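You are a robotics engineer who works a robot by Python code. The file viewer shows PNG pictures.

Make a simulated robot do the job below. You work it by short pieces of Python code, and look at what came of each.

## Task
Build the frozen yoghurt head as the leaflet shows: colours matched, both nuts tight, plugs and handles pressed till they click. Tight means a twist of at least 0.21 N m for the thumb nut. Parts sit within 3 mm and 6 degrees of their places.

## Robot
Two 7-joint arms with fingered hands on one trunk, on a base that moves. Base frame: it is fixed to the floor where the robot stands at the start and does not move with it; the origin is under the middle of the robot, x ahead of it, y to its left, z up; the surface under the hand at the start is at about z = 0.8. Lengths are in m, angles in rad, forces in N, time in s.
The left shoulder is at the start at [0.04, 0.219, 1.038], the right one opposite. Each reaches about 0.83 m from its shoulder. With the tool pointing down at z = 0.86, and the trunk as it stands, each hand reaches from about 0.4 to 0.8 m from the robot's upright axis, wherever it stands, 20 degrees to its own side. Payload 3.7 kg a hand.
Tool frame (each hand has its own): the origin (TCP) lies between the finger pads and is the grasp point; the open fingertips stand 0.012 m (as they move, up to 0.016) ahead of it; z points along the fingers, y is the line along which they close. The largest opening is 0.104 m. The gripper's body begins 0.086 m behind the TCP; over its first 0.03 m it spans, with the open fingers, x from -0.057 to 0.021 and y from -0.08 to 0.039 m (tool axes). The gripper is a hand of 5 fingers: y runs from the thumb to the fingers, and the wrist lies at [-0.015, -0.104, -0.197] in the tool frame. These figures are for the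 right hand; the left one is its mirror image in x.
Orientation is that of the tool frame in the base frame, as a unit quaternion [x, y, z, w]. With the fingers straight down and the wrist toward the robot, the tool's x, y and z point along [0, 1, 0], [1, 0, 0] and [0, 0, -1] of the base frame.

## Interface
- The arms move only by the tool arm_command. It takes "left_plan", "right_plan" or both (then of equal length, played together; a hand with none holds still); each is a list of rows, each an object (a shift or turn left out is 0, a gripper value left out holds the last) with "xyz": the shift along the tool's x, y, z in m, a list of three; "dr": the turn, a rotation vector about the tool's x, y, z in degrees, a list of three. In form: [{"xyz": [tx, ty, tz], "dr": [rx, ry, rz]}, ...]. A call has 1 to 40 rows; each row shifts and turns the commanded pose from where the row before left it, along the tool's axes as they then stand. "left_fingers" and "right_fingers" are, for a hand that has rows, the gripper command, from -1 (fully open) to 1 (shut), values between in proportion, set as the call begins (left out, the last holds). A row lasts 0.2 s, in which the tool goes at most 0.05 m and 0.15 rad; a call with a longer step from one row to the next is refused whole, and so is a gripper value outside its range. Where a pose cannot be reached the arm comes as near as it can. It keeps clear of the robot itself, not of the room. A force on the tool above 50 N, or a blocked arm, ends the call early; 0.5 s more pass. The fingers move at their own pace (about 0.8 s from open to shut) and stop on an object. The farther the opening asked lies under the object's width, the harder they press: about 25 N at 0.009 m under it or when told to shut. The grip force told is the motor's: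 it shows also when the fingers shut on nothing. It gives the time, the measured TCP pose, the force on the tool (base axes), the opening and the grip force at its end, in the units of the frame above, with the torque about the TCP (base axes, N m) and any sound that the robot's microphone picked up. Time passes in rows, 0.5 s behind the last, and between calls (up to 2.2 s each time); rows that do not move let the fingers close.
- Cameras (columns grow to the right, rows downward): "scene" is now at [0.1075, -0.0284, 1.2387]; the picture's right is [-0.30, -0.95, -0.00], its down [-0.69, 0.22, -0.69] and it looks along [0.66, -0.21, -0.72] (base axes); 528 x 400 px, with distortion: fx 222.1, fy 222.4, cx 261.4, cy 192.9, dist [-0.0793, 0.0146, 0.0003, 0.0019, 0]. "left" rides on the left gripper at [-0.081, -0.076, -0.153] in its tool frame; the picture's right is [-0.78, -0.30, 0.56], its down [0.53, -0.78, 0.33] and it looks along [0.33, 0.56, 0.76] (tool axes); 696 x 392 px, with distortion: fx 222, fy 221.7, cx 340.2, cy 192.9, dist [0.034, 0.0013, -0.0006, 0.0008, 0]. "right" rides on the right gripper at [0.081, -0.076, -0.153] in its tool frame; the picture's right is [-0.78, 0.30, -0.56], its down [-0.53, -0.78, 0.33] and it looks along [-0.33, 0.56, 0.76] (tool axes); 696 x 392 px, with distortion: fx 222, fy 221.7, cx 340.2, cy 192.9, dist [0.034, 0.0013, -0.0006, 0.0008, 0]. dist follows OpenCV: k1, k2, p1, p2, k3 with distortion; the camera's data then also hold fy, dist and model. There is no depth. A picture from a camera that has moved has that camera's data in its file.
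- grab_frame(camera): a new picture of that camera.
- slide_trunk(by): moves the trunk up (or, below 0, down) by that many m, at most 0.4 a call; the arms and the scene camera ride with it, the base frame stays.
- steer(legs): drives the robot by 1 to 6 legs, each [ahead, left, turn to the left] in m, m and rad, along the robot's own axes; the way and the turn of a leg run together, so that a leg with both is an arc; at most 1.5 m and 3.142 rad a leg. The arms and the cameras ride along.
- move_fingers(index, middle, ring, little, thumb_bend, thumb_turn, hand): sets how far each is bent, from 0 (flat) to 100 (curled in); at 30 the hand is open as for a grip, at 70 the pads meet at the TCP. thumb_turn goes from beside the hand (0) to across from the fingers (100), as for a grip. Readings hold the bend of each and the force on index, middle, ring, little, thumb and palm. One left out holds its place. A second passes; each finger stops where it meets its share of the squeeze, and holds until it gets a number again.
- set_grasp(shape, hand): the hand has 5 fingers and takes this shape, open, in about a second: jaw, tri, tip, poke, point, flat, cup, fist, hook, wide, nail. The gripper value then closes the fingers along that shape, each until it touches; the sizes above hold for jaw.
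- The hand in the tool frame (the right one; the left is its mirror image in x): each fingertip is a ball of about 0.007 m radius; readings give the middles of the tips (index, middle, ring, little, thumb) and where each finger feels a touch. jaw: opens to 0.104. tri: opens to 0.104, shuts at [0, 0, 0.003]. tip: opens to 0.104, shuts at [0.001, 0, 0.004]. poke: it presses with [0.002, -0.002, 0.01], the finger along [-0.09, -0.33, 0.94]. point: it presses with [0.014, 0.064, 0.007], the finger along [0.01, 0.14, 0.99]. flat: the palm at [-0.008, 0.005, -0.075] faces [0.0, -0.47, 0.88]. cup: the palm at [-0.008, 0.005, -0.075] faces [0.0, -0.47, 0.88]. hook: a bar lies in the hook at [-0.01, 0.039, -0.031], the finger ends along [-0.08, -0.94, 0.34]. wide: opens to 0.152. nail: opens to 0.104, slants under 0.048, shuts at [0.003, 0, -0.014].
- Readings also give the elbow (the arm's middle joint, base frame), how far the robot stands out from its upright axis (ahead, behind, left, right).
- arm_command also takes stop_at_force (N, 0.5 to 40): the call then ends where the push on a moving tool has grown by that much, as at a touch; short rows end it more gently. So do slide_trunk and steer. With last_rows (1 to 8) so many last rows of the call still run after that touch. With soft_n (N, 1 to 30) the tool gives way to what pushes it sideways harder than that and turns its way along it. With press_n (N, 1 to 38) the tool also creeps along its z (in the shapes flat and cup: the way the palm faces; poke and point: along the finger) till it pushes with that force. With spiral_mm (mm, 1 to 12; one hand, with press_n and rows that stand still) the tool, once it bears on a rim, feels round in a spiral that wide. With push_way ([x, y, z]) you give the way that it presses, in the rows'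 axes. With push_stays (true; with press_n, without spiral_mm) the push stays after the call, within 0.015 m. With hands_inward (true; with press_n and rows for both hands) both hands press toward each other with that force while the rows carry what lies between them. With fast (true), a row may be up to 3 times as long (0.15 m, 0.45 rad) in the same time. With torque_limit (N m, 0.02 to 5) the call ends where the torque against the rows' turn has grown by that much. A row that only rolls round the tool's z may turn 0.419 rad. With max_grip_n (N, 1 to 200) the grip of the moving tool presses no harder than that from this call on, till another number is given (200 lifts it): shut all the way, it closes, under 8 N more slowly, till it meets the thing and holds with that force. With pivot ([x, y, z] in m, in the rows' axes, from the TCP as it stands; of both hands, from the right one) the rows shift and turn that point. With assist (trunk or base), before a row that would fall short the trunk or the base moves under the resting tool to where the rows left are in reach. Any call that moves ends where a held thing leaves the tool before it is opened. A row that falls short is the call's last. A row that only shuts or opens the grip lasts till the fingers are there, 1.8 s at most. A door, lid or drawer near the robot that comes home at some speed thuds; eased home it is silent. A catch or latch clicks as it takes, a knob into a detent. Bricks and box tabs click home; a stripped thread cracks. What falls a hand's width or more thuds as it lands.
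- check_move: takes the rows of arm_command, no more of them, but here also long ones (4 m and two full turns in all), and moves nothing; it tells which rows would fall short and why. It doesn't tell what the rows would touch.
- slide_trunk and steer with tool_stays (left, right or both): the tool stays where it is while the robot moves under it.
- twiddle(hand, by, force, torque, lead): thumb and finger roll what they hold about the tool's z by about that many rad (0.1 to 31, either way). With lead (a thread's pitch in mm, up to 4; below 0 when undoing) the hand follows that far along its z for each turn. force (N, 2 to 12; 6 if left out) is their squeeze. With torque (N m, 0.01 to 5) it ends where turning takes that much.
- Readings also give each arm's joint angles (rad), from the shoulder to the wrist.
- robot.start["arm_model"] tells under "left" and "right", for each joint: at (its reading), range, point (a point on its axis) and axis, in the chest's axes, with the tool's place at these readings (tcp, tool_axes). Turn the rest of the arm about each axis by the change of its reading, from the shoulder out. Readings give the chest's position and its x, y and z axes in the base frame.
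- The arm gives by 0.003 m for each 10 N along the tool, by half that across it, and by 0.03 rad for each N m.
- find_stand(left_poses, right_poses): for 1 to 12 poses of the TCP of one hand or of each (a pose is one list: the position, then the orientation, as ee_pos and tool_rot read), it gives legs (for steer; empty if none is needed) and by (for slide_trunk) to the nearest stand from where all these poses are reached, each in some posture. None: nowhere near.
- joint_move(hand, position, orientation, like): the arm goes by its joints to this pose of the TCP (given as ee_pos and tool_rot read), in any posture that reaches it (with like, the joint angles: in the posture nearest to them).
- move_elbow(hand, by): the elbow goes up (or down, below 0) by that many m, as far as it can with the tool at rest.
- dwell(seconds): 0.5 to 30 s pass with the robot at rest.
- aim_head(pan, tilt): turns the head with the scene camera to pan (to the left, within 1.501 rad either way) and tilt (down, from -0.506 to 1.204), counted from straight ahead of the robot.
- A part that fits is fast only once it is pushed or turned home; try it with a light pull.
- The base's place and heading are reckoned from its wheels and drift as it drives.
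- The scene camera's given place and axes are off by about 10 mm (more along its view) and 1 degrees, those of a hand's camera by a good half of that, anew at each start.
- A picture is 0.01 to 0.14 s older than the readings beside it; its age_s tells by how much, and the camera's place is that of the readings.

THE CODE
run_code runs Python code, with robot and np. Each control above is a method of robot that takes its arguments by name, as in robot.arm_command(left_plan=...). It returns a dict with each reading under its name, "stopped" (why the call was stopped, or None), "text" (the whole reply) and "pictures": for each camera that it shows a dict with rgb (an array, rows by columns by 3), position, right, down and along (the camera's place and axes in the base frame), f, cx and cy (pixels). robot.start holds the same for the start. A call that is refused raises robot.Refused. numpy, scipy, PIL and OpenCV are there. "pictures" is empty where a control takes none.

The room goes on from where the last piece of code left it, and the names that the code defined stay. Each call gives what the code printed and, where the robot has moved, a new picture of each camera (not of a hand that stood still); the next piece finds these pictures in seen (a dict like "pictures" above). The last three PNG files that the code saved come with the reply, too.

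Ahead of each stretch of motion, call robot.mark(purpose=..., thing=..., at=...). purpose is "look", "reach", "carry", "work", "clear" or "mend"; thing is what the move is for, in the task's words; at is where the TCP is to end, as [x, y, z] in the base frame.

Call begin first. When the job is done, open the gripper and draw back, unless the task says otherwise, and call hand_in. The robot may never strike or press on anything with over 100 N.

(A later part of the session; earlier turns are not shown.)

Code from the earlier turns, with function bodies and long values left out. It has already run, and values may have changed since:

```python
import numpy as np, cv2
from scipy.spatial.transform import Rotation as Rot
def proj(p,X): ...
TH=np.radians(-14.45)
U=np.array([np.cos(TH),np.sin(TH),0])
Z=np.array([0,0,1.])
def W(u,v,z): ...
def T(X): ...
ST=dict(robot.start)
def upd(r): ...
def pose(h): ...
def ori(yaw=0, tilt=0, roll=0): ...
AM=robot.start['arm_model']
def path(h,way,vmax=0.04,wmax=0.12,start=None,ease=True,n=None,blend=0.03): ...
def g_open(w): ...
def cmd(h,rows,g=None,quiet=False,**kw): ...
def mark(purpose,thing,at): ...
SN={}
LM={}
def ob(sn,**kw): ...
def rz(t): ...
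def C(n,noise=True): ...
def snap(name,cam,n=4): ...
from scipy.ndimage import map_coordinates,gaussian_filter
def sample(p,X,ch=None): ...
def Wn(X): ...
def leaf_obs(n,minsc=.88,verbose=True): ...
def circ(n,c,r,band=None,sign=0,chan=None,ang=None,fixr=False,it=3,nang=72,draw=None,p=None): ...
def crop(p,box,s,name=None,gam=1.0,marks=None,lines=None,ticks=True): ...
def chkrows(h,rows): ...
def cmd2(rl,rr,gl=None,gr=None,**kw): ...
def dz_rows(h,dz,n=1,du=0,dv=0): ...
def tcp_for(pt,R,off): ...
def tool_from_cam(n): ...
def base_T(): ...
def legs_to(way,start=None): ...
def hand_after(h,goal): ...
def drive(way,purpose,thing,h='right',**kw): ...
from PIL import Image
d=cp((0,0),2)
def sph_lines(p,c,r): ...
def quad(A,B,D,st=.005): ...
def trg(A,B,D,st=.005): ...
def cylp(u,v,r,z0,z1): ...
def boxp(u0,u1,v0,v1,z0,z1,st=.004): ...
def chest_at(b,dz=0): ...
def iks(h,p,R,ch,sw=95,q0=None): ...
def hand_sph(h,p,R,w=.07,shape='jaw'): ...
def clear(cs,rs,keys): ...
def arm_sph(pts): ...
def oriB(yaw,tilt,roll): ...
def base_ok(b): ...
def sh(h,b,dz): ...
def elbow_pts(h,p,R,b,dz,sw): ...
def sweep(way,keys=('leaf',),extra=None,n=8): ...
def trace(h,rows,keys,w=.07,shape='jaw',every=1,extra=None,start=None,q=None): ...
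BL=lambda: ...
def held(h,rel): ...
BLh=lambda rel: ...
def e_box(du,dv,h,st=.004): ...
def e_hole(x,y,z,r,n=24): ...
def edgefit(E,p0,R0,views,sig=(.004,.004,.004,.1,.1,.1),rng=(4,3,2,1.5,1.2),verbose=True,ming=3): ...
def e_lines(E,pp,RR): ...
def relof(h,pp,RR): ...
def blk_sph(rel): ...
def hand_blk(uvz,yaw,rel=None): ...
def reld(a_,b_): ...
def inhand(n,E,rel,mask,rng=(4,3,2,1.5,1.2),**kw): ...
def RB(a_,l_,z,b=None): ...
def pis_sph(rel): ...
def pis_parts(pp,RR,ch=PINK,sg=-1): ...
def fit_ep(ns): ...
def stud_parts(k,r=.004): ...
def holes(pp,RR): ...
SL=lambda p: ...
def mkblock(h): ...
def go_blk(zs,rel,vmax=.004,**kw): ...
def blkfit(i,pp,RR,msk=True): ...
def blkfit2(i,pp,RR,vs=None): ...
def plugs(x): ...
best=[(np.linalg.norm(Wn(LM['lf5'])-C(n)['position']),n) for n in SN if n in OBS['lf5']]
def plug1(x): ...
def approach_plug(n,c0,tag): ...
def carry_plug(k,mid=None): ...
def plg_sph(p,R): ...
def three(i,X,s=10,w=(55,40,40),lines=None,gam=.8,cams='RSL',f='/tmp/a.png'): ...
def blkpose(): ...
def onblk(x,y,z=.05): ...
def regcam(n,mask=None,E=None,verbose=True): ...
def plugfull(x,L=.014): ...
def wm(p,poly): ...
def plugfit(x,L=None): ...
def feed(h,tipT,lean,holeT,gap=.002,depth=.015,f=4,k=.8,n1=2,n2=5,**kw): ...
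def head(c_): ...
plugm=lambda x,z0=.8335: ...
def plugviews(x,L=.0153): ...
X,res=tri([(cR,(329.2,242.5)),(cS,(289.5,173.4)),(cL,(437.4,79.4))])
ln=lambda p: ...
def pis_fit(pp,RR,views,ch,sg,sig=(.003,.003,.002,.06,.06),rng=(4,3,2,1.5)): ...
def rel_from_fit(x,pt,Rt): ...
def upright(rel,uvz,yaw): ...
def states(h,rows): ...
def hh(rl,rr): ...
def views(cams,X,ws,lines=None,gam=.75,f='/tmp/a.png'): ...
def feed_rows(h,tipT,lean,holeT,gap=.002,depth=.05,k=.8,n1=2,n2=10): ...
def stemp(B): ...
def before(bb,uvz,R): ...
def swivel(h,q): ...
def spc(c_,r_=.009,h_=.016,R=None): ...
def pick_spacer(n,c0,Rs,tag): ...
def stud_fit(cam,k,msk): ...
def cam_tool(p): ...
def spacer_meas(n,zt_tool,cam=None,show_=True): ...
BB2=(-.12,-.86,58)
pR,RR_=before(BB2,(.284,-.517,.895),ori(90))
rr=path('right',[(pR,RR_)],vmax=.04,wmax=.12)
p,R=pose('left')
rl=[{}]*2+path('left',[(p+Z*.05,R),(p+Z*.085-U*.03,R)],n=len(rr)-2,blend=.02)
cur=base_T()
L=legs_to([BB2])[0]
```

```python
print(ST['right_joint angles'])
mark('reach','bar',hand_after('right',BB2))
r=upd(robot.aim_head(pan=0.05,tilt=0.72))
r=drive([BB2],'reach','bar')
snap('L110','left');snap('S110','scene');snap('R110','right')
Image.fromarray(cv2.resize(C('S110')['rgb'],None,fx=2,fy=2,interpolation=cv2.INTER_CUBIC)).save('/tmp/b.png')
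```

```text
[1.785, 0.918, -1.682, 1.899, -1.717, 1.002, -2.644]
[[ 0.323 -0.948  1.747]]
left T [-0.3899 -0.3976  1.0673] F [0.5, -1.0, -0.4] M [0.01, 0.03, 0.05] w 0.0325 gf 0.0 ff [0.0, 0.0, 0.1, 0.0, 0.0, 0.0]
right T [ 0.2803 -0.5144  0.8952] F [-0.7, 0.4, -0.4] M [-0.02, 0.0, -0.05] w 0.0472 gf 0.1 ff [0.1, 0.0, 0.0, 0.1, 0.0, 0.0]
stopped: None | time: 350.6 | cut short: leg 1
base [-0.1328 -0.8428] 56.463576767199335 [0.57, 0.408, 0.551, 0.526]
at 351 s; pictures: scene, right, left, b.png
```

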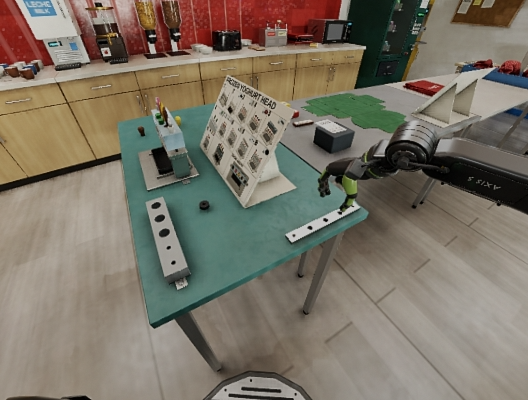

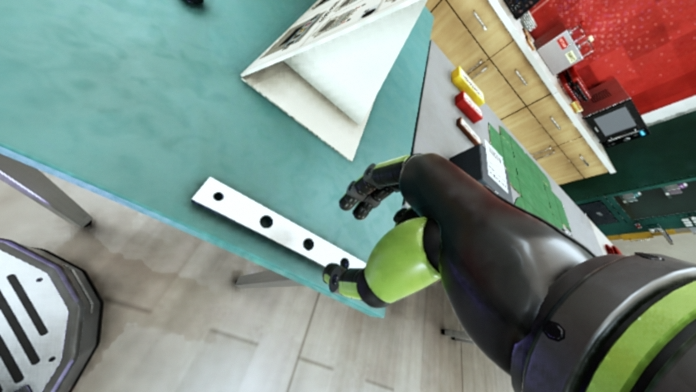

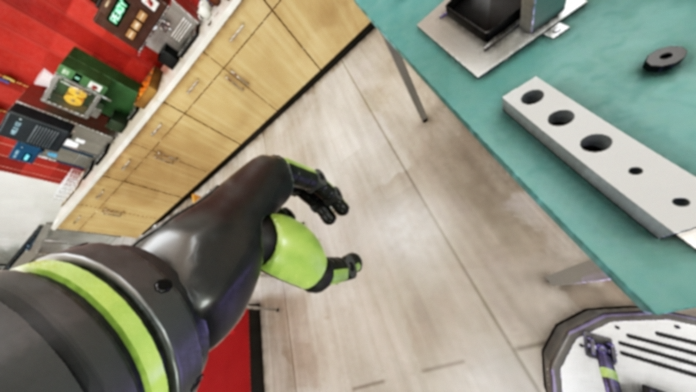

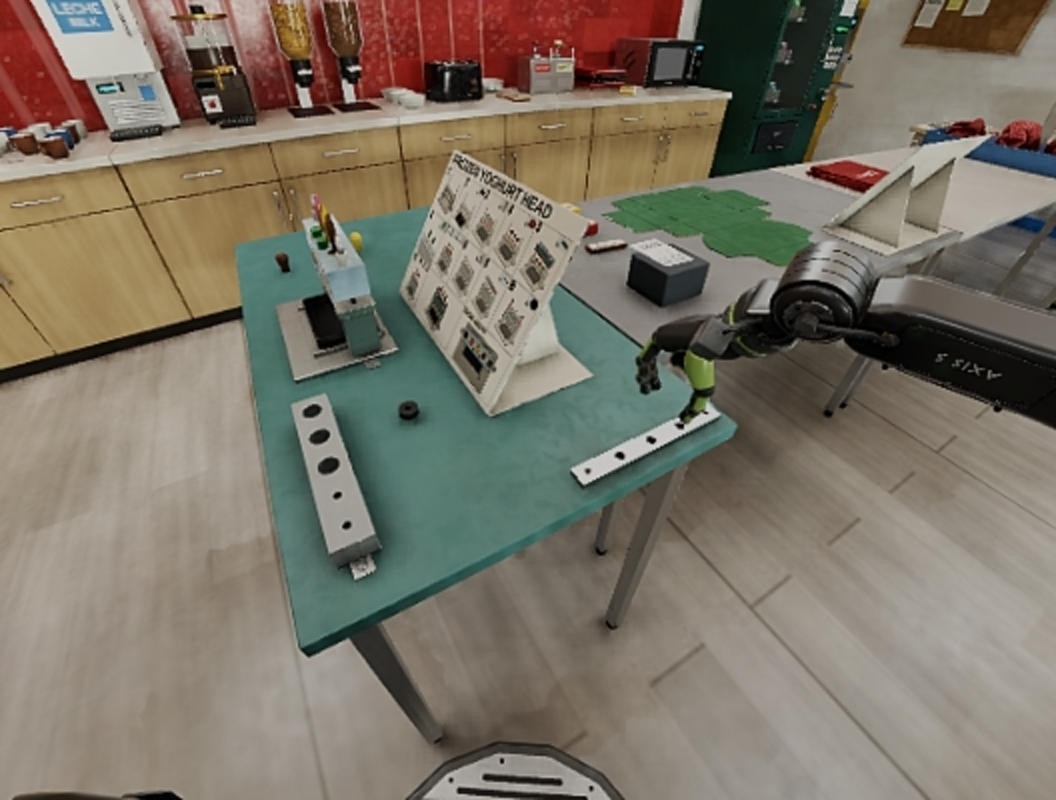

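```python
print([l for l in r['text'].split('\n') if not l.startswith(('left_','right_'))])
ob('S110',baseFR=d(295,380),leafTL=d(454,150),leafBR=d(490,416),nutR=d(409,408),r1=d(588,471),r2=d(620,456),r3=d(651,440))
ob('R110',r1=(218.5,196.5),r2=(266,222),r3=(309,244.5))
fit_ep(['S110','R110'])
leaf_obs('S110');fit_ep(['S110','R110'])
b=base_T();print(b[:2],np.degrees(b[2]),T(pose('right')[0]))
crop(C('R110'),(180,160,390,300),8,'/tmp/a.png',marks=[Wn(LM[k]) for k in('r1','r2','r3','r4','r5')]);
```

```text
['time: 350.6', 'trunk travel left (down, up): [-0.279, 0.192]', 'robot x, y, heading: [0.1268, -0.8337, 0.732]', 'stands out: [0.57, 0.408, 0.551, 0.526]', 'chest position: [0.126, -0.8368, 1.0409]', 'chest axes: [[0.7442, 0.668, 0.0004], [-0.668, 0.7442, -0.0014], [-0.0012, 0.0007, 1.0]]', 'head pan, tilt: [0.051, 0.721]', 'cut short: leg 1']
epoch [ 0.4753 -0.0425 -0.2645] rms 0.39443801759342945 []
S110 leaflet patches 24
epoch [ 0.4752 -0.0427 -0.2644] rms 0.2346023458523986 []
[-0.1296 -0.8546] 57.08813556466416 [ 0.28   -0.5217  0.8952]
/tmp/a.png origin 180 160 scale 8
at 351 s; pictures: a.png
```

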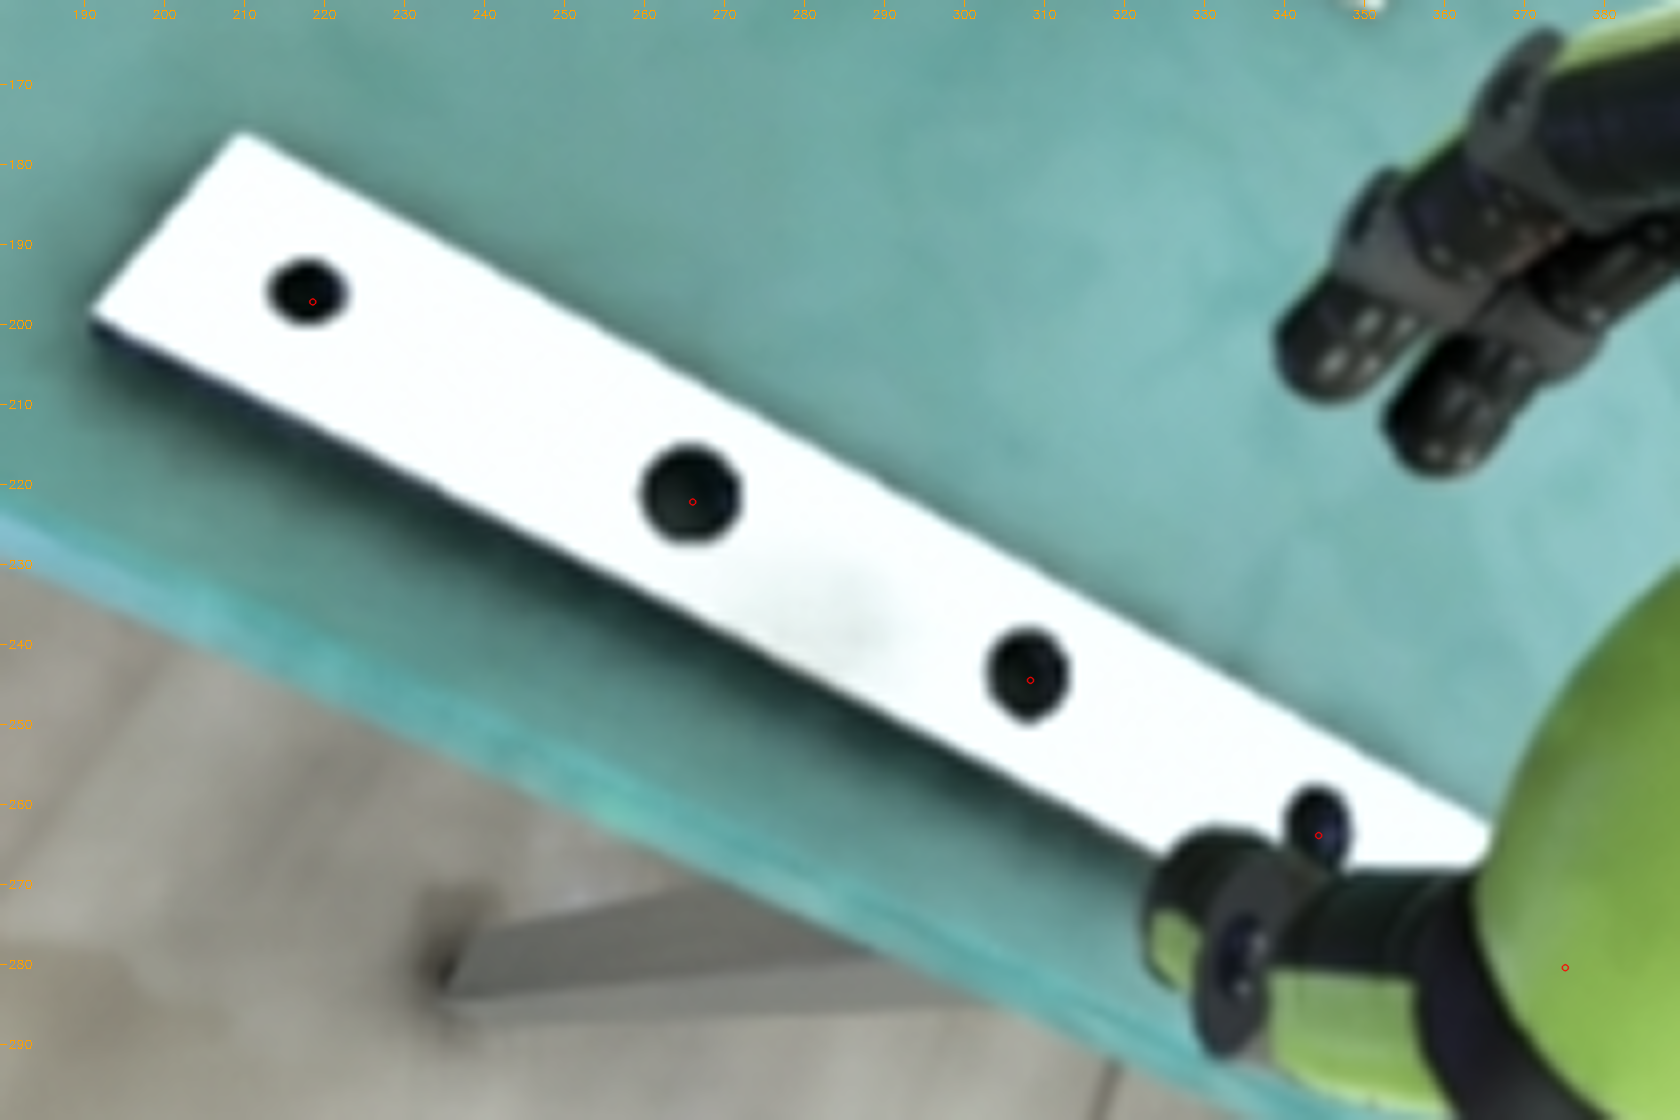

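```python
print({k:np.round(LM[k],4) for k in('r1','r2','r3','r4','r5')})
for k,r_ in(('r1',.0045),('r2',.0068),('r3',.0068)):
    f_=circ('R110',LM[k],r_,sign=1,band=.003);print(k,np.round(f_['c'],4),round(f_['r'],4),f_['inl'])
p=C('R110')
# profile across the bar on top plane
for u in(.20,.255):
    vs=np.linspace(-.545,-.485,241);X=np.array([W(u,v,.8097) for v in vs]);val,ok=sample(p,X);g=val.mean(-1);dg=np.gradient(gaussian_filter(g,1.5))
    print(u,'edges',vs[dg.argmax()],vs[dg.argmin()])
us=np.linspace(.145,.17,101);X=np.array([W(u,-.512,.8097) for u in us]);val,ok=sample(p,X);dg=np.gradient(gaussian_filter(val.mean(-1),1.5));print('end',us[dg.argmax()])
# pictures that saw the bar from the side
best=[]
for n in SN:
    p=C(n);uv=proj(p,W(.17,-.52,.805));dd=W(.17,-.52,.805)-p['position'];H_,W_=p['rgb'].shape[:2]
    if dd@p['along']>.3*np.linalg.norm(dd) and 10<uv[0]<W_-10 and 10<uv[1]<H_-10:
        best.append((np.hypot(dd[0],dd[1])/np.linalg.norm(dd)**2/(dd@p['along']/np.linalg.norm(dd)),n,np.round(T(p['position']),2)))
best.sort(key=lambda x:-x[0]);print(best[:14])
```

```text
{'r1': array([ 0.1766, -0.5127,  0.8103]), 'r2': array([ 0.2291, -0.5123,  0.8096]), 'r3': array([ 0.2841, -0.512 ,  0.8099]), 'r4': array([ 0.3391, -0.5117,  0.8092]), 'r5': array([ 0.392 , -0.5115,  0.8095])}
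r1 [ 0.1755 -0.5119  0.8103] 0.0042 72
r2 [ 0.2285 -0.5114  0.8096] 0.0067 71
r3 [ 0.2834 -0.5113  0.8099] 0.0066 72
Traceback (most recent call last):
  File "code192", line 7, in <module>
    vs=np.linspace(-.545,-.485,241);X=np.array([W(u,v,.8097) for v in vs]);val,ok=sample(p,X);g=val.mean(-1);dg=np.gradient(gaussian_filter(g,1.5))
                                                                                                                ~~~~~~~~~~~^^^^^^^^^^^^^^^^^^^^^^^^
ValueError: Shape of array too small to calculate a numerical gradient, at least (edge_order + 1) elements are required.
at 351 s; pictures: none, as the robot has not moved
```

```python
p=C('R110')
def prof(p,X): val,ok=sample(p,X[None]);return val[0]
for u in(.20,.255):
    vs=np.linspace(-.545,-.485,241);g=prof(p,np.array([W(u,v,.8097) for v in vs])).mean(-1);dg=np.gradient(gaussian_filter(g,1.5))
    print(u,'edges',vs[dg.argmax()],vs[dg.argmin()])
us=np.linspace(.145,.17,101);dg=np.gradient(gaussian_filter(prof(p,np.array([W(u,-.512,.8097) for u in us])).mean(-1),1.5));print('end',us[dg.argmax()])
best=[]
for n in SN:
    p=C(n);uv=proj(p,W(.17,-.52,.805));dd=W(.17,-.52,.805)-p['position'];H_,W_=p['rgb'].shape[:2]
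    if dd@p['along']>.3*np.linalg.norm(dd) and 10<uv[0]<W_-10 and 10<uv[1]<H_-10:
        best.append((round(np.hypot(dd[0],dd[1])/np.linalg.norm(dd)**2/(dd@p['along']/np.linalg.norm(dd)),1),n,np.round(T(p['position']),2).tolist()))
best.sort(key=lambda x:-x[0]);print(best[:14])
EBAR=e_box(.25,.028,.009)
Rb=Rot.from_euler('z',TH+np.radians(.33))
views([C(b_[1]) for b_ in best[:3]],W(.18,-.512,.805),(30,30,30),lambda p:e_lines(EBAR,W(.284,-.512,.801),Rb))
```

```text
0.2 edges -0.52575 -0.49724999999999997
0.255 edges -0.52575 -0.497
end 0.15825
[(np.float64(4.4), 'R45a', [0.13, -0.33, 0.95]), (np.float64(4.3), 'R45b', [0.13, -0.34, 0.95]), (np.float64(3.7), 'R46', [0.13, -0.34, 0.97]), (np.float64(3.6), 'R40a', [0.16, -0.4, 0.95]), (np.float64(3.6), 'R40b', [0.16, -0.4, 0.95]), (np.float64(3.5), 'R44', [0.13, -0.34, 0.98]), (np.float64(3.0), 'R41', [0.16, -0.4, 0.97]), (np.float64(2.9), 'R39', [0.16, -0.4, 0.98]), (np.float64(2.8), 'R33a', [-0.05, -0.25, 0.91]), (np.float64(2.8), 'R33b', [-0.05, -0.25, 0.92]), (np.float64(2.7), 'R34', [-0.05, -0.25, 0.94]), (np.float64(2.6), 'R32', [-0.05, -0.25, 0.94]), (np.float64(2.3), 'R67', [-0.06, 0.02, 1.14]), (np.float64(2.2), 'R21', [-0.19, -0.22, 0.98])]
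origin 397 304 scale 10; origin 393 301 scale 10; origin 373 300 scale 10;
at 351 s; pictures: a.png
```

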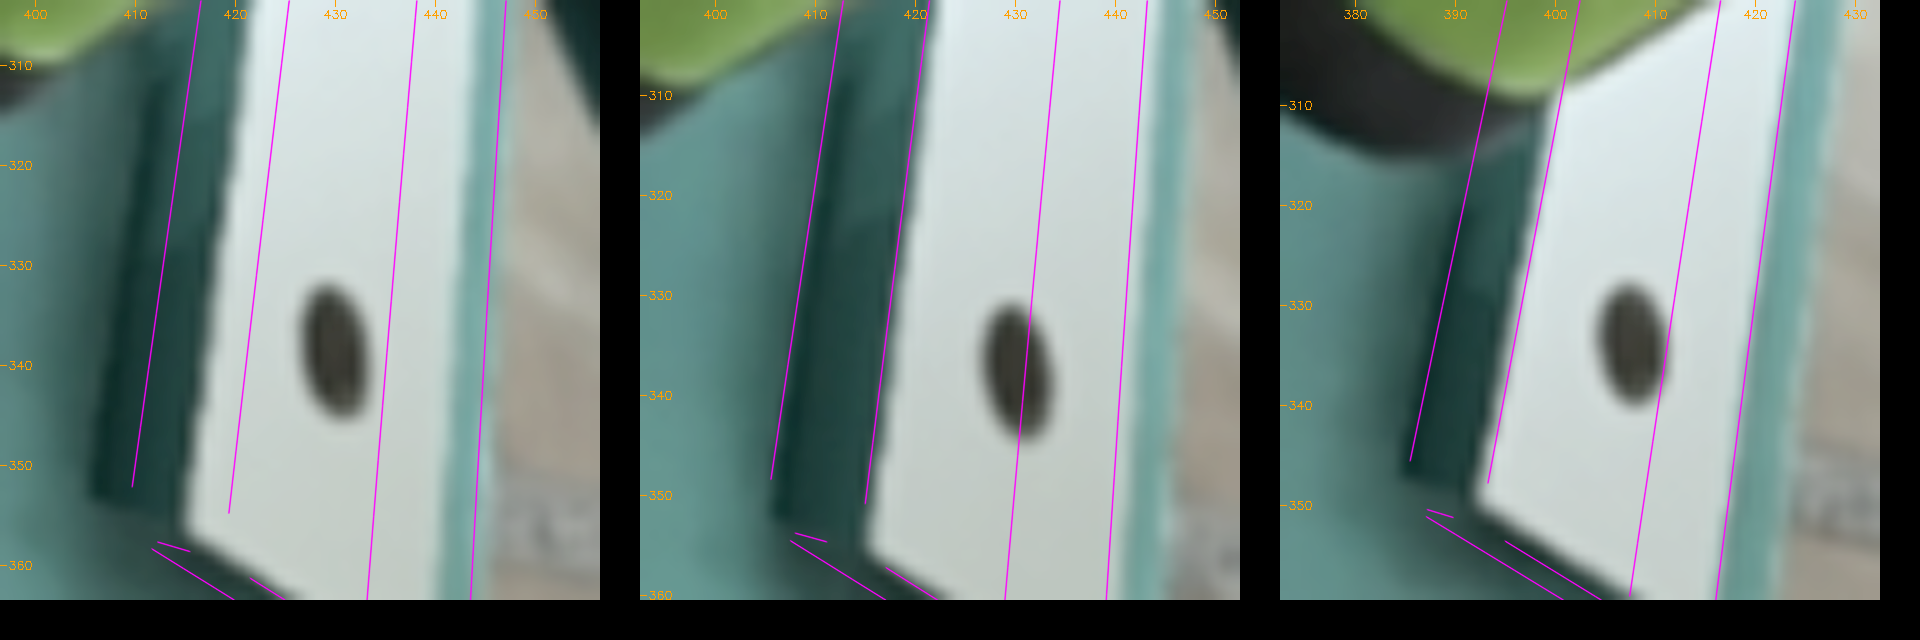

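```python
Rg=ori(90.33,1.0)
G=tcp_for((.2834,-.5113,.8010),Rg,[-.0003,-.0007,.011])
print(T(G))
rows=path('right',[(G+Z*.016,Rg)],vmax=.025)
print(chkrows('right',path('right',[(G,Rg)],vmax=.025))[:40])
mark('reach','bar',G)
r=cmd('right',rows)
snap('R111','right')
f3=circ('R111',(.2834,-.5113,.8099),.0067,sign=1,band=.003);f2=circ('R111',(.2285,-.5114,.8099),.0067,sign=1,band=.003);f1=circ('R111',(.1755,-.5119,.8099),.0043,sign=1,band=.003)
pt,Rt=tool_from_cam('R111')
for f_ in(f1,f2,f3): print(np.round(f_['c'],4),round(f_['r'],4),np.round(Rt.inv().apply(W(*f_['c'])-pt),4))
crop(C('R111'),(120,100,400,300),5,'/tmp/a.png',marks=[Wn(f_['c']) for f_ in(f1,f2,f3)]);
```

```text
[ 0.2831 -0.5108  0.812 ]
every row is in reach
right fingertips a
right T [ 0.2828 -0.51    0.8276] F [0.3, 0.1, -0.9] M [-0.02, 0.0, 0.0] w 0.0472 gf 0.0 ff [0.0, 0.0, 0.1, 0.1, 0.0, 0.1]
stopped: None | time: 352.4 | right joints allow a turn about the tool's z of: [5.934, -0.175]
[ 0.176  -0.5117  0.8099] 0.0043 [ 0.1072 -0.0008  0.018 ]
[ 0.229  -0.5115  0.8099] 0.0069 [ 0.0542 -0.0008  0.0182]
[ 0.2842 -0.5113  0.8099] 0.0068 [-0.001  -0.0008  0.0183]
/tmp/a.png origin 120 100 scale 5
at 352 s; pictures: scene, right, a.png
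```

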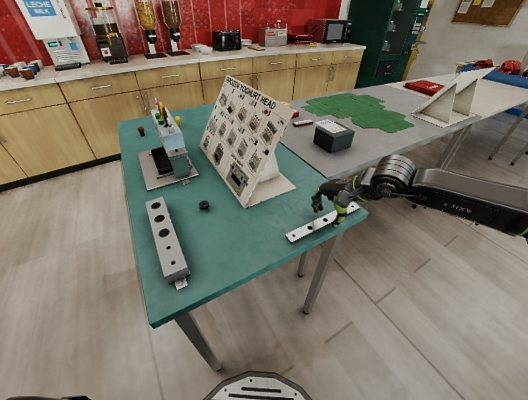

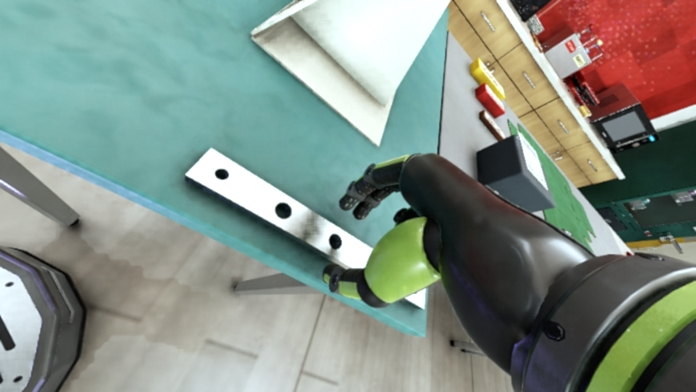

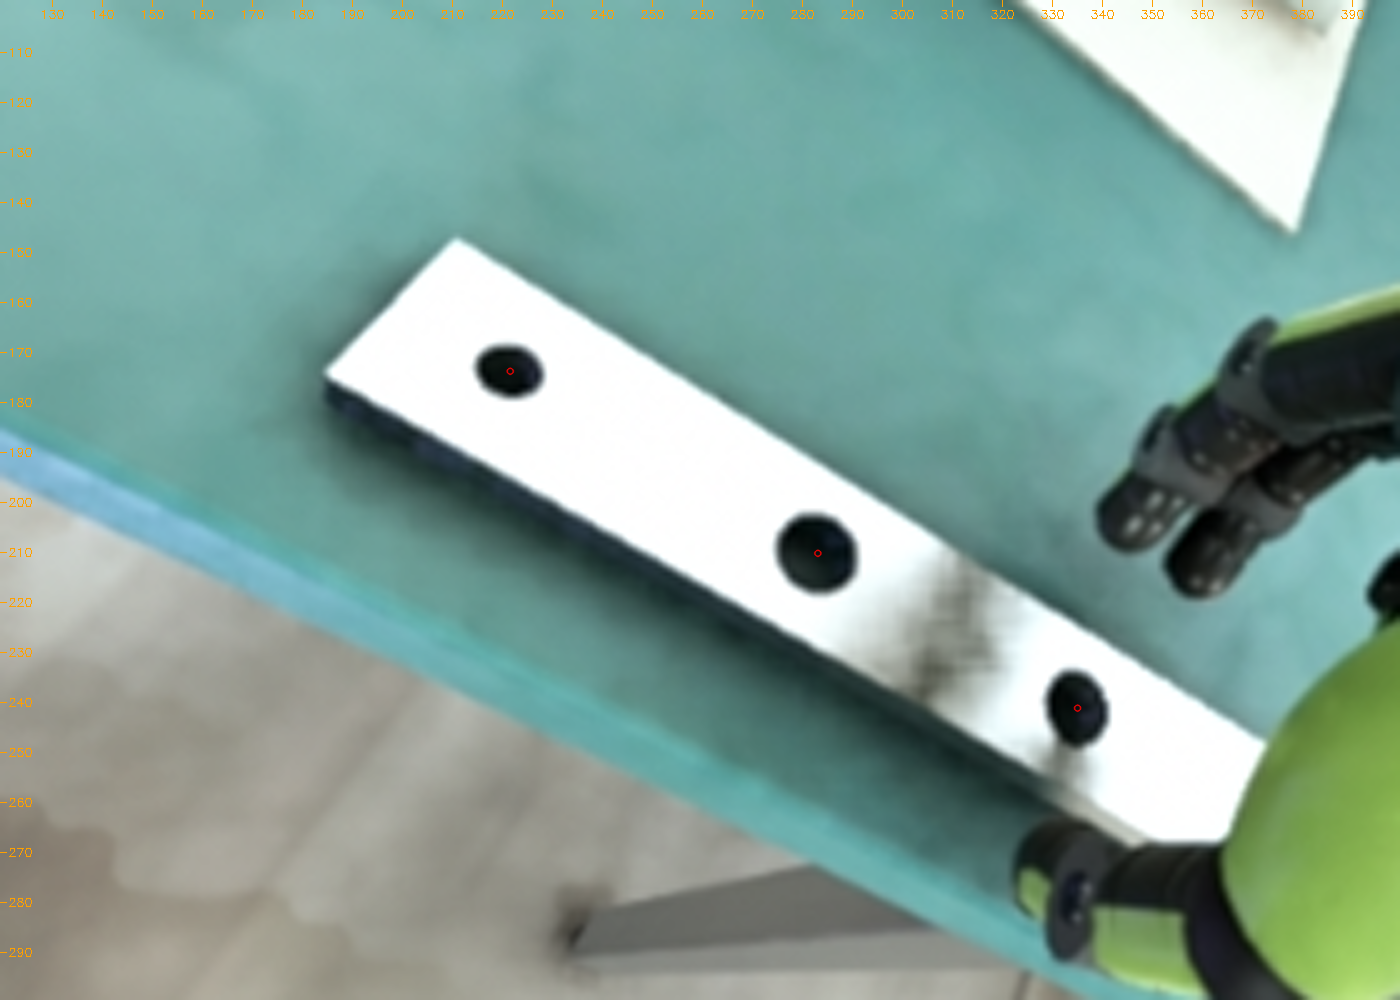

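```python
rows=dz_rows('right',-.011,2,du=.0006)+dz_rows('right',-.008,4)
r=cmd('right',rows,g=g_open(.038),stop_at_force=2.5)
print(ST['right_fingertips'],r.get('right_touch'))
snap('R112a','right')
z_=T(pose('right')[0])[2]
if z_<.8135:
    r=cmd('right',[{}]*3,g=1.0,max_grip_n=18,press_n=2)
    print(ST['right_fingertips'],r.get('right_touch'))
snap('R112b','right');snap('S112','scene')
Image.fromarray(np.hstack([crop(C(n),(290,180,400,290),8,gam=.75) for n in('R112a','R112b')])).save('/tmp/a.png')
```

```text
right T [ 0.284  -0.5092  0.8123] F [0.4, -0.4, 1.4] M [-0.07, -0.01, 0.02] w 0.0395 gf 0.0 ff [0.1, 0.1, 0.0, 0.0, 1.2, 0.1]
stopped: stopped in row 6 (right hand): the force on the tool changed by as much as was asked; the commanded pose now lies on the row's line, as far along as the tool got | time: 354.3 | right joints allow a turn about the tool's z of: [5.934, -0.175] | stopped in row 6 (right hand): the force on the tool changed by as much as was asked; the commanded pose now lies on the row's line, as far along as the tool got
[[0.009, 0.0255, 0.0034], [-0.0084, 0.0261, 0.0032], [-0.0251, -0.0068, -0.0558], [-0.0367, -0.0084, -0.0618], [0.0003, -0.028, 0.0022]] [None, None, None, None, [0.0045, -0.0315, 0.0118]]
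right T [ 0.2837 -0.51    0.8124] F [-0.5, -1.0, 1.1] M [0.01, 0.0, 0.01] w 0.023 gf 18.7 ff [8.3, 8.3, 0.0, 0.0, 18.1, 0.1]
stopped: None | time: 356.0 | right joints allow a turn about the tool's z of: [5.934, -0.175]
[[0.0077, 0.0196, 0.0039], [-0.0086, 0.0189, 0.0043], [-0.0256, -0.0065, -0.0612], [-0.0357, -0.0069, -0.0666], [-0.0001, -0.0186, 0.0031]] [[0.0075, 0.0138, 0.0037], [-0.0094, 0.0143, 0.0045], None, None, [0.0002, -0.013, 0.0028]]
at 356 s; pictures: scene, right, a.png
```

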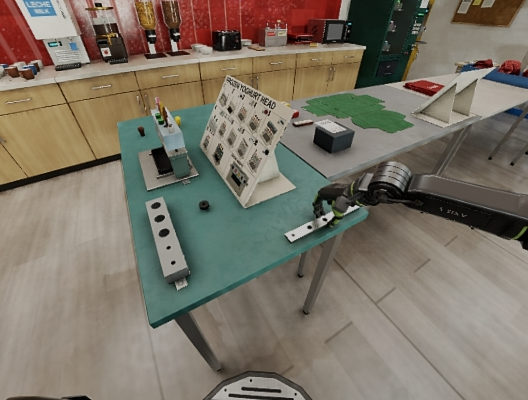

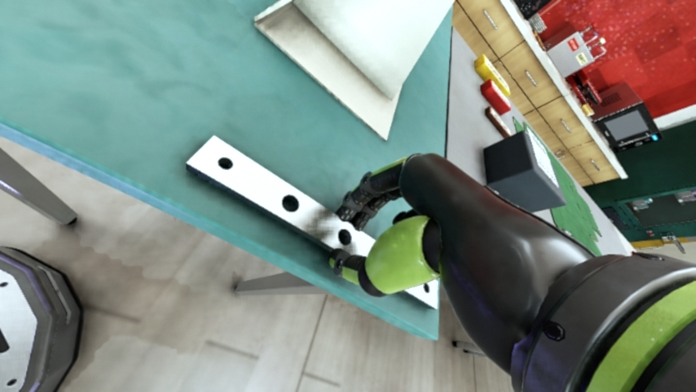

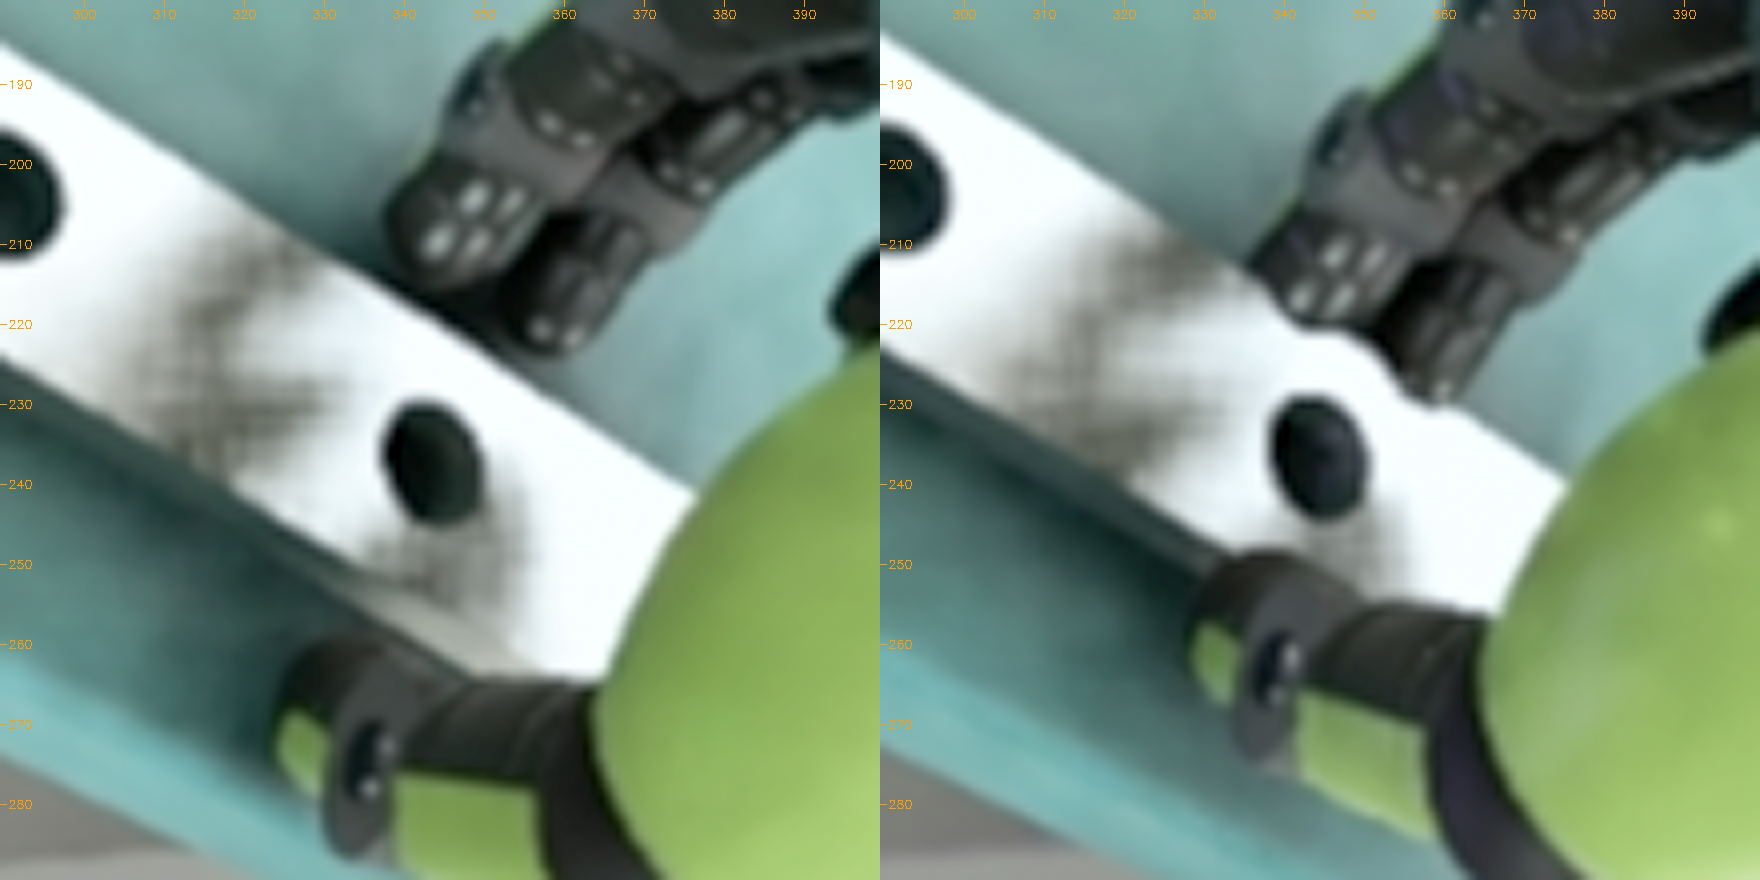

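```python
def bar_holes(n,rel,ks=(.108,.055,0,-.108),cam=None):
    """hole centres (pixels) of the held bar; rel: top-face centre and axes in the tool frame"""
    cam=cam or C(n);pt,Rt=cam_tool(cam);pp,RR=pt+Rt.apply(rel[0]),Rt*rel[1];o={}
    for s_ in ks:
        f_=circ(n,T(pp+RR.apply([s_,0,0])),.0043 if abs(s_)>.1 else .0068,sign=1,band=.003,p=cam)
        if f_: o[s_]=f_['uv'];print(s_,np.round(f_['uv'],2),round(f_['r'],4),f_['inl'],np.round(Rt.inv().apply(W(*f_['c'])-pt),4),end=' | ')
    print();return o
pt,Rt=tool_from_cam('R112b')
RELB=(Rt.inv().apply(W(.2842,-.5105,.8099)-pt),Rt.inv()*Rot.from_euler('z',TH+np.radians(180.33)))
h0=bar_holes('R112b',RELB)
p,R=pose('right');mark('carry','bar',p+Z*.025)
r=cmd('right',dz_rows('right',.004,1)+dz_rows('right',.021,3)+[{}]*2)
print(ST['right_fingertips'],r.get('right_touch'),r.get('right_mean force'))
snap('R113','right');h1=bar_holes('R113',RELB)
```

```text
0.108 [225.12 162.93] 0.0044 72 [0.1078 0.0002 0.0019] | 0.055 [290.13 202.98] 0.0068 71 [0.0551 0.0001 0.0021] | 0 [344.48 236.67] 0.0069 68 [ 0.     -0.0001  0.0022] | -0.108 [426.27 287.84] 0.004 57 [-0.1077 -0.0005  0.0024] | 
right T [ 0.2842 -0.5097  0.836 ] F [0.2, 0.3, -4.5] M [0.02, 0.02, 0.02] w 0.0223 gf 17.6 ff [8.2, 8.0, 0.0, 0.1, 16.1, 0.1]
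stopped: None | time: 357.4 | right joints allow a turn about the tool's z of: [5.934, -0.175]
[[0.0077, 0.0196, 0.0039], [-0.0086, 0.0189, 0.0043], [-0.0261, -0.0042, -0.0655], [-0.0372, -0.0062, -0.0708], [-0.0001, -0.0186, 0.0031]] [[0.0083, 0.0149, 0.0041], [-0.0088, 0.0139, 0.0049], None, None, [-0.0006, -0.0138, 0.0025]] [-0.08, -0.47, -4.62]
0.108 [225.49 163.04] 0.0044 72 [0.1076 0.0003 0.0019] | 0.055 [289.98 202.93] 0.0069 71 [0.0552 0.0001 0.002 ] | 0 [343.9 236.8] 0.0069 72 [ 0.0005 -0.0005  0.0021] | -0.108 [426.27 288.5 ] 0.0042 66 [-0.1077 -0.0011  0.0024] |
at 357 s; pictures: scene, right
```

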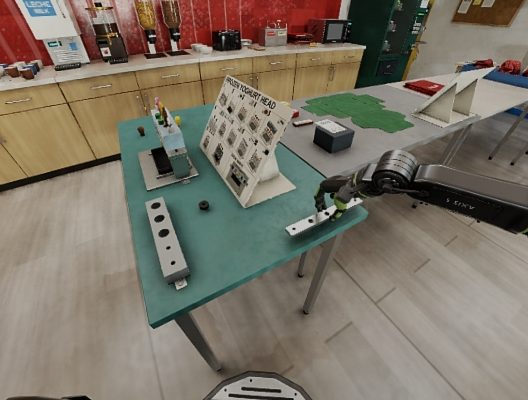

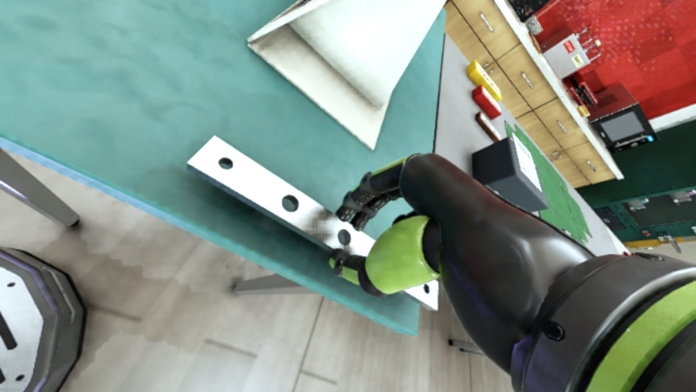

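```python
BB3=(-.50,0.0,0)
pt,Rt=tool_from_cam('R113')
RELB=(np.array([.0002,-.0003,.0022]),RELB[1])
def bar_pose(c,yaw=.33):
    RR=Rot.from_euler('z',TH+np.radians(90+yaw));Rh=RR*RELB[1].inv();return W(*c)-Rh.apply(RELB[0]),Rh
pE,RE=bar_pose((-.012,-.01,1.075));p1,R1=before(BB3,T(pE),RE);print(T(p1))
p,R=pose('right')
rr=path('right',[(p+Z*.06,R),(p1,R1)],vmax=.028,wmax=.07,blend=.05);print(len(rr))
pl,Rl=before(BB3,(-.10,.33,1.08),ori(0))
rl=path('left',[(pl,Rl)],n=len(rr))
barx=lambda p,R:(np.array([T(p+R.apply([s_,0,.007])) for s_ in np.linspace(-.115,.115,9)]),np.full(9,.016))
trace('right',rr,('leaf','table'),w=.028,shape='tri',every=2,extra=barx)
trace('left',rl,('leaf','stems'),w=.034,shape='tri',every=4)
hh(rl,rr)
print(robot.check_move(left_plan=rl,right_plan=rr)['text'][:60])
```

```text
[ 0.1443 -0.4502  1.0772]
12
0 [ 0.284 -0.51   0.849] [ 1.68  0.9  -1.71  1.87 -1.82  0.9  -2.64] e 0.000 {'leaf': (0.122, 8), 'table': (0.025, 43)}
2 [ 0.278 -0.507  0.896] [ 1.8   0.88 -1.71  1.86 -1.73  0.97 -2.63] e 0.000 {'leaf': (0.105, 8), 'table': (0.072, 42)}
4 [ 0.248 -0.494  0.943] [ 1.88  0.78 -1.65  1.88 -1.76  1.13 -2.39] e 0.000 {'leaf': (0.08, 8), 'table': (0.119, 43)}
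6 [ 0.216 -0.481  0.984] [ 1.93  0.65 -1.57  1.84 -1.77  1.3  -2.18] e 0.000 {'leaf': (0.071, 8), 'table': (0.16, 43)}
8 [ 0.184 -0.467  1.026] [ 1.97  0.5  -1.49  1.76 -1.76  1.47 -2.03] e 0.000 {'leaf': (0.079, 20), 'table': (0.201, 43)}
10 [ 0.152 -0.454  1.067] [ 2.01  0.34 -1.41  1.62 -1.77  1.65 -1.92] e 0.000 {'leaf': (0.102, 19), 'table': (0.243, 43)}
11 [ 0.144 -0.45   1.077] [ 2.02  0.3  -1.39  1.58 -1.77  1.69 -1.89] e 0.000 {'leaf': (0.109, 19), 'table': (0.253, 43)}
0 [-0.38  -0.408  1.068] [ 1.09  2.18 -0.39  2.2   1.8  -1.54  0.82] e 0.000 {'leaf': (0.54, 15), 'stems': (0.473, 17)}
4 [-0.307 -0.382  1.073] [ 0.78  1.96 -0.06  2.15  1.77 -1.56  0.82] e 0.000 {'leaf': (0.475, 15), 'stems': (0.399, 17)}
8 [-0.235 -0.356  1.077] [ 0.03  1.85  0.66  2.05  1.72 -1.55  0.76] e 0.000 {'leaf': (0.412, 15), 'stems': (0.332, 17)}
11 [-0.189 -0.339  1.08 ] [-0.48  1.89  1.15  1.96  1.7  -1.53  0.68] e 0.000 {'leaf': (0.372, 15), 'stems': (0.296, 17)}
hand to hand [0.5  0.47 0.45 0.41 0.37 0.33 0.29 0.26 0.22 0.18 0.15 0.14]
every row is in reach
left fingertips at the last pose, as n
at 357 s; pictures: scene
```

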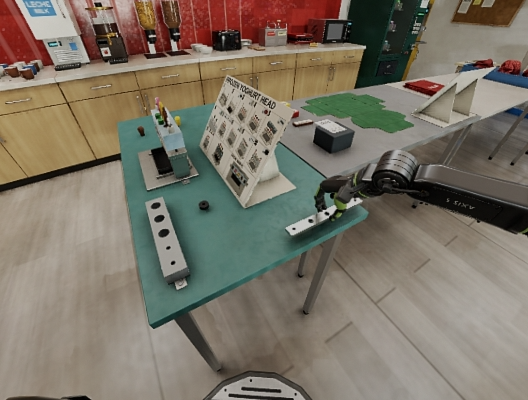

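```python
mark('carry','bar',p1)
r=cmd2(rl,rr)
print(ST['right_fingertips'],r.get('right_touch'),ST['left_joint angles'],ST['right_joint angles'])
snap('R114','right');h2=bar_holes('R114',RELB)
WAY=[(-.495,-.565,8),BB3]
sweep(WAY,('leaf','stems'),extra=barx(*pose('right')),n=5)
```

```text
left T [-0.191  -0.3405  1.0794] F [-0.2, 0.9, -0.3] M [-0.01, -0.01, -0.01] w 0.0325 gf 0.0 ff [0.0, 0.0, 0.1, 0.1, 0.0, 0.1]
right T [ 0.1431 -0.4517  1.0773] F [-1.3, 0.5, -4.7] M [0.01, -0.03, 0.0] w 0.0218 gf 17.8 ff [7.5, 8.1, 0.0, 0.0, 15.6, 0.1]
stopped: None | time: 361.0 | left joints allow a turn about the tool's z of: [2.269, -1.92] | right joints allow a turn about the tool's z of: [1.396, -0.873]
[[0.0089, 0.0185, 0.0035], [-0.0086, 0.0189, 0.0043], [-0.0261, -0.0042, -0.0655], [-0.0372, -0.0062, -0.0708], [-0.0013, -0.0189, 0.004]] [[0.008, 0.0132, 0.0043], [-0.0087, 0.0141, 0.0037], None, None, [-0.0009, -0.0143, 0.0035]] [0.103, 2.145, 0.365, 1.976, 1.943, -1.175, 0.588] [2.155, 0.318, -1.55, 1.597, -1.644, 1.559, -1.873]
0.108 [222.7  167.32] 0.0044 72 [ 0.1072 -0.0035  0.0019] | 0.055 [288.9  205.73] 0.0071 50 [ 0.0549 -0.0024  0.0021] | 0 [344.06 237.28] 0.007 52 [ 0.0002 -0.0007  0.0022] | -0.108 [426.05 285.78] 0.0034 64 [-0.1072  0.0014  0.0024] | 
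[-0.22 -0.82] 47 True [{'leaf': (0.376, 15), 'stems': (0.272, 23)}, {'leaf': (0.144, 23), 'stems': (0.407, 16)}, {'leaf': (0.161, 4), 'stems': (0.328, 8)}]
[-0.3  -0.78] 37 True [{'leaf': (0.37, 16), 'stems': (0.242, 26)}, {'leaf': (0.175, 16), 'stems': (0.419, 16)}, {'leaf': (0.19, 5), 'stems': (0.33, 8)}]
[-0.38 -0.72] 28 True [{'leaf': (0.36, 16), 'stems': (0.211, 26)}, {'leaf': (0.204, 16), 'stems': (0.428, 16)}, {'leaf': (0.213, 6), 'stems': (0.33, 8)}]
[-0.44 -0.65] 18 True [{'leaf': (0.346, 16), 'stems': (0.18, 26)}, {'leaf': (0.232, 16), 'stems': (0.428, 10)}, {'leaf': (0.231, 7), 'stems': (0.328, 8)}]
[-0.5  -0.56] 8 True [{'leaf': (0.328, 16), 'stems': (0.15, 26)}, {'leaf': (0.257, 16), 'stems': (0.418, 10)}, {'leaf': (0.245, 8), 'stems': (0.325, 8)}]
[-0.5  -0.45] 6 True [{'leaf': (0.325, 16), 'stems': (0.113, 19)}, {'leaf': (0.226, 16), 'stems': (0.337, 10)}, {'leaf': (0.236, 5), 'stems': (0.227, 8)}]
[-0.51 -0.34] 5 True [{'leaf': (0.319, 16), 'stems': (0.107, 16)}, {'leaf': (0.223, 19), 'stems': (0.24, 15)}, {'leaf': (0.23, 2), 'stems': (0.131, 8)}]
[-0.51 -0.23] 3 True [{'leaf': (0.316, 16), 'stems': (0.116, 16)}, {'leaf': (0.223, 19), 'stems': (0.144, 15)}, {'leaf': (0.228, 0), 'stems': (0.048, 8)}]
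[-0.51 -0.11] 2 True [{'leaf': (0.339, 16), 'stems': (0.182, 16)}, {'leaf': (0.22, 19), 'stems': (0.057, 15)}, {'leaf': (0.228, 0), 'stems': (0.031, 6)}]
[-0.5  0. ] 0 True [{'leaf': (0.385, 16), 'stems': (0.27, 16)}, {'leaf': (0.216, 19), 'stems': (0.039, 15)}, {'leaf': (0.226, 0), 'stems': (0.03, 6)}]
at 361 s; pictures: scene, right, left
```

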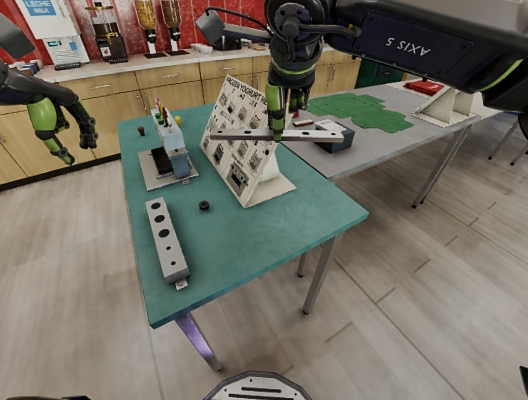

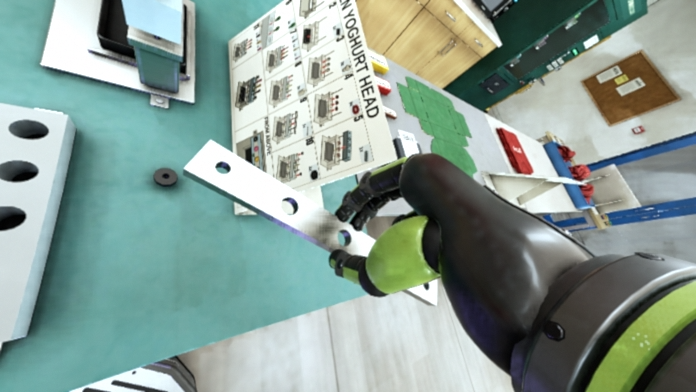

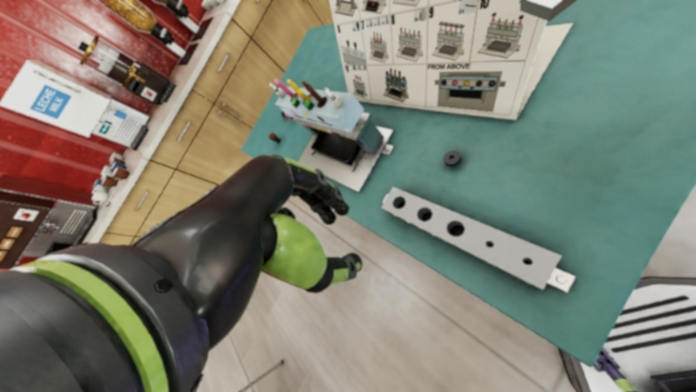

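```python
EB=[(P_-[0,0,.009],t,ns) for P_,t,ns in e_box(.25,.028,.009)]+[e_hole(s_,0,0,.0044 if abs(s_)>.1 else .0069) for s_ in(.108,.055,0,-.055,-.108)]
RBAR=[[(333,210),(348,188),(372,160),(420,148),(460,160),(560,235),(696,250),(696,392),(500,392),(470,345),(441,300),(440,278),(405,292),(378,300),(355,286),(326,268),(328,247),(345,245),(364,252),(378,235),(352,232),(338,223)]]
RB_={}
for n in('R112b','R113','R114'):
    rel=inhand(n,EB,RELB,RBAR,rng=(5,3,2,1.5,1.2),verbose=False);RB_[n]=rel
    print(n,np.round(rel[0]*1000,2),np.round(np.degrees((RELB[1].inv()*rel[1]).as_rotvec()),2))
ims=[]
for n in('R113','R114'):
    pt,Rt=tool_from_cam(n);rel=RB_[n];ims.append(crop(C(n),(175,125,450,320),5,lines=e_lines(EB,pt+Rt.apply(rel[0]),Rt*rel[1])))
Image.fromarray(ims[1]).save('/tmp/a.png')
Image.fromarray(np.hstack([crop(C(n),(310,195,380,275),9,gam=.75) for n in('R112b','R113','R114')])).save('/tmp/b.png')
```

```text
R112b [-0.09  0.07  2.49] [-1.87 -0.04 -0.22]
R113 [-0.08 -0.06  2.92] [-1.3   0.28 -0.63]
R114 [-0.53 -0.24  3.21] [-1.63 -0.13  1.48]
at 361 s; pictures: a.png, b.png
```

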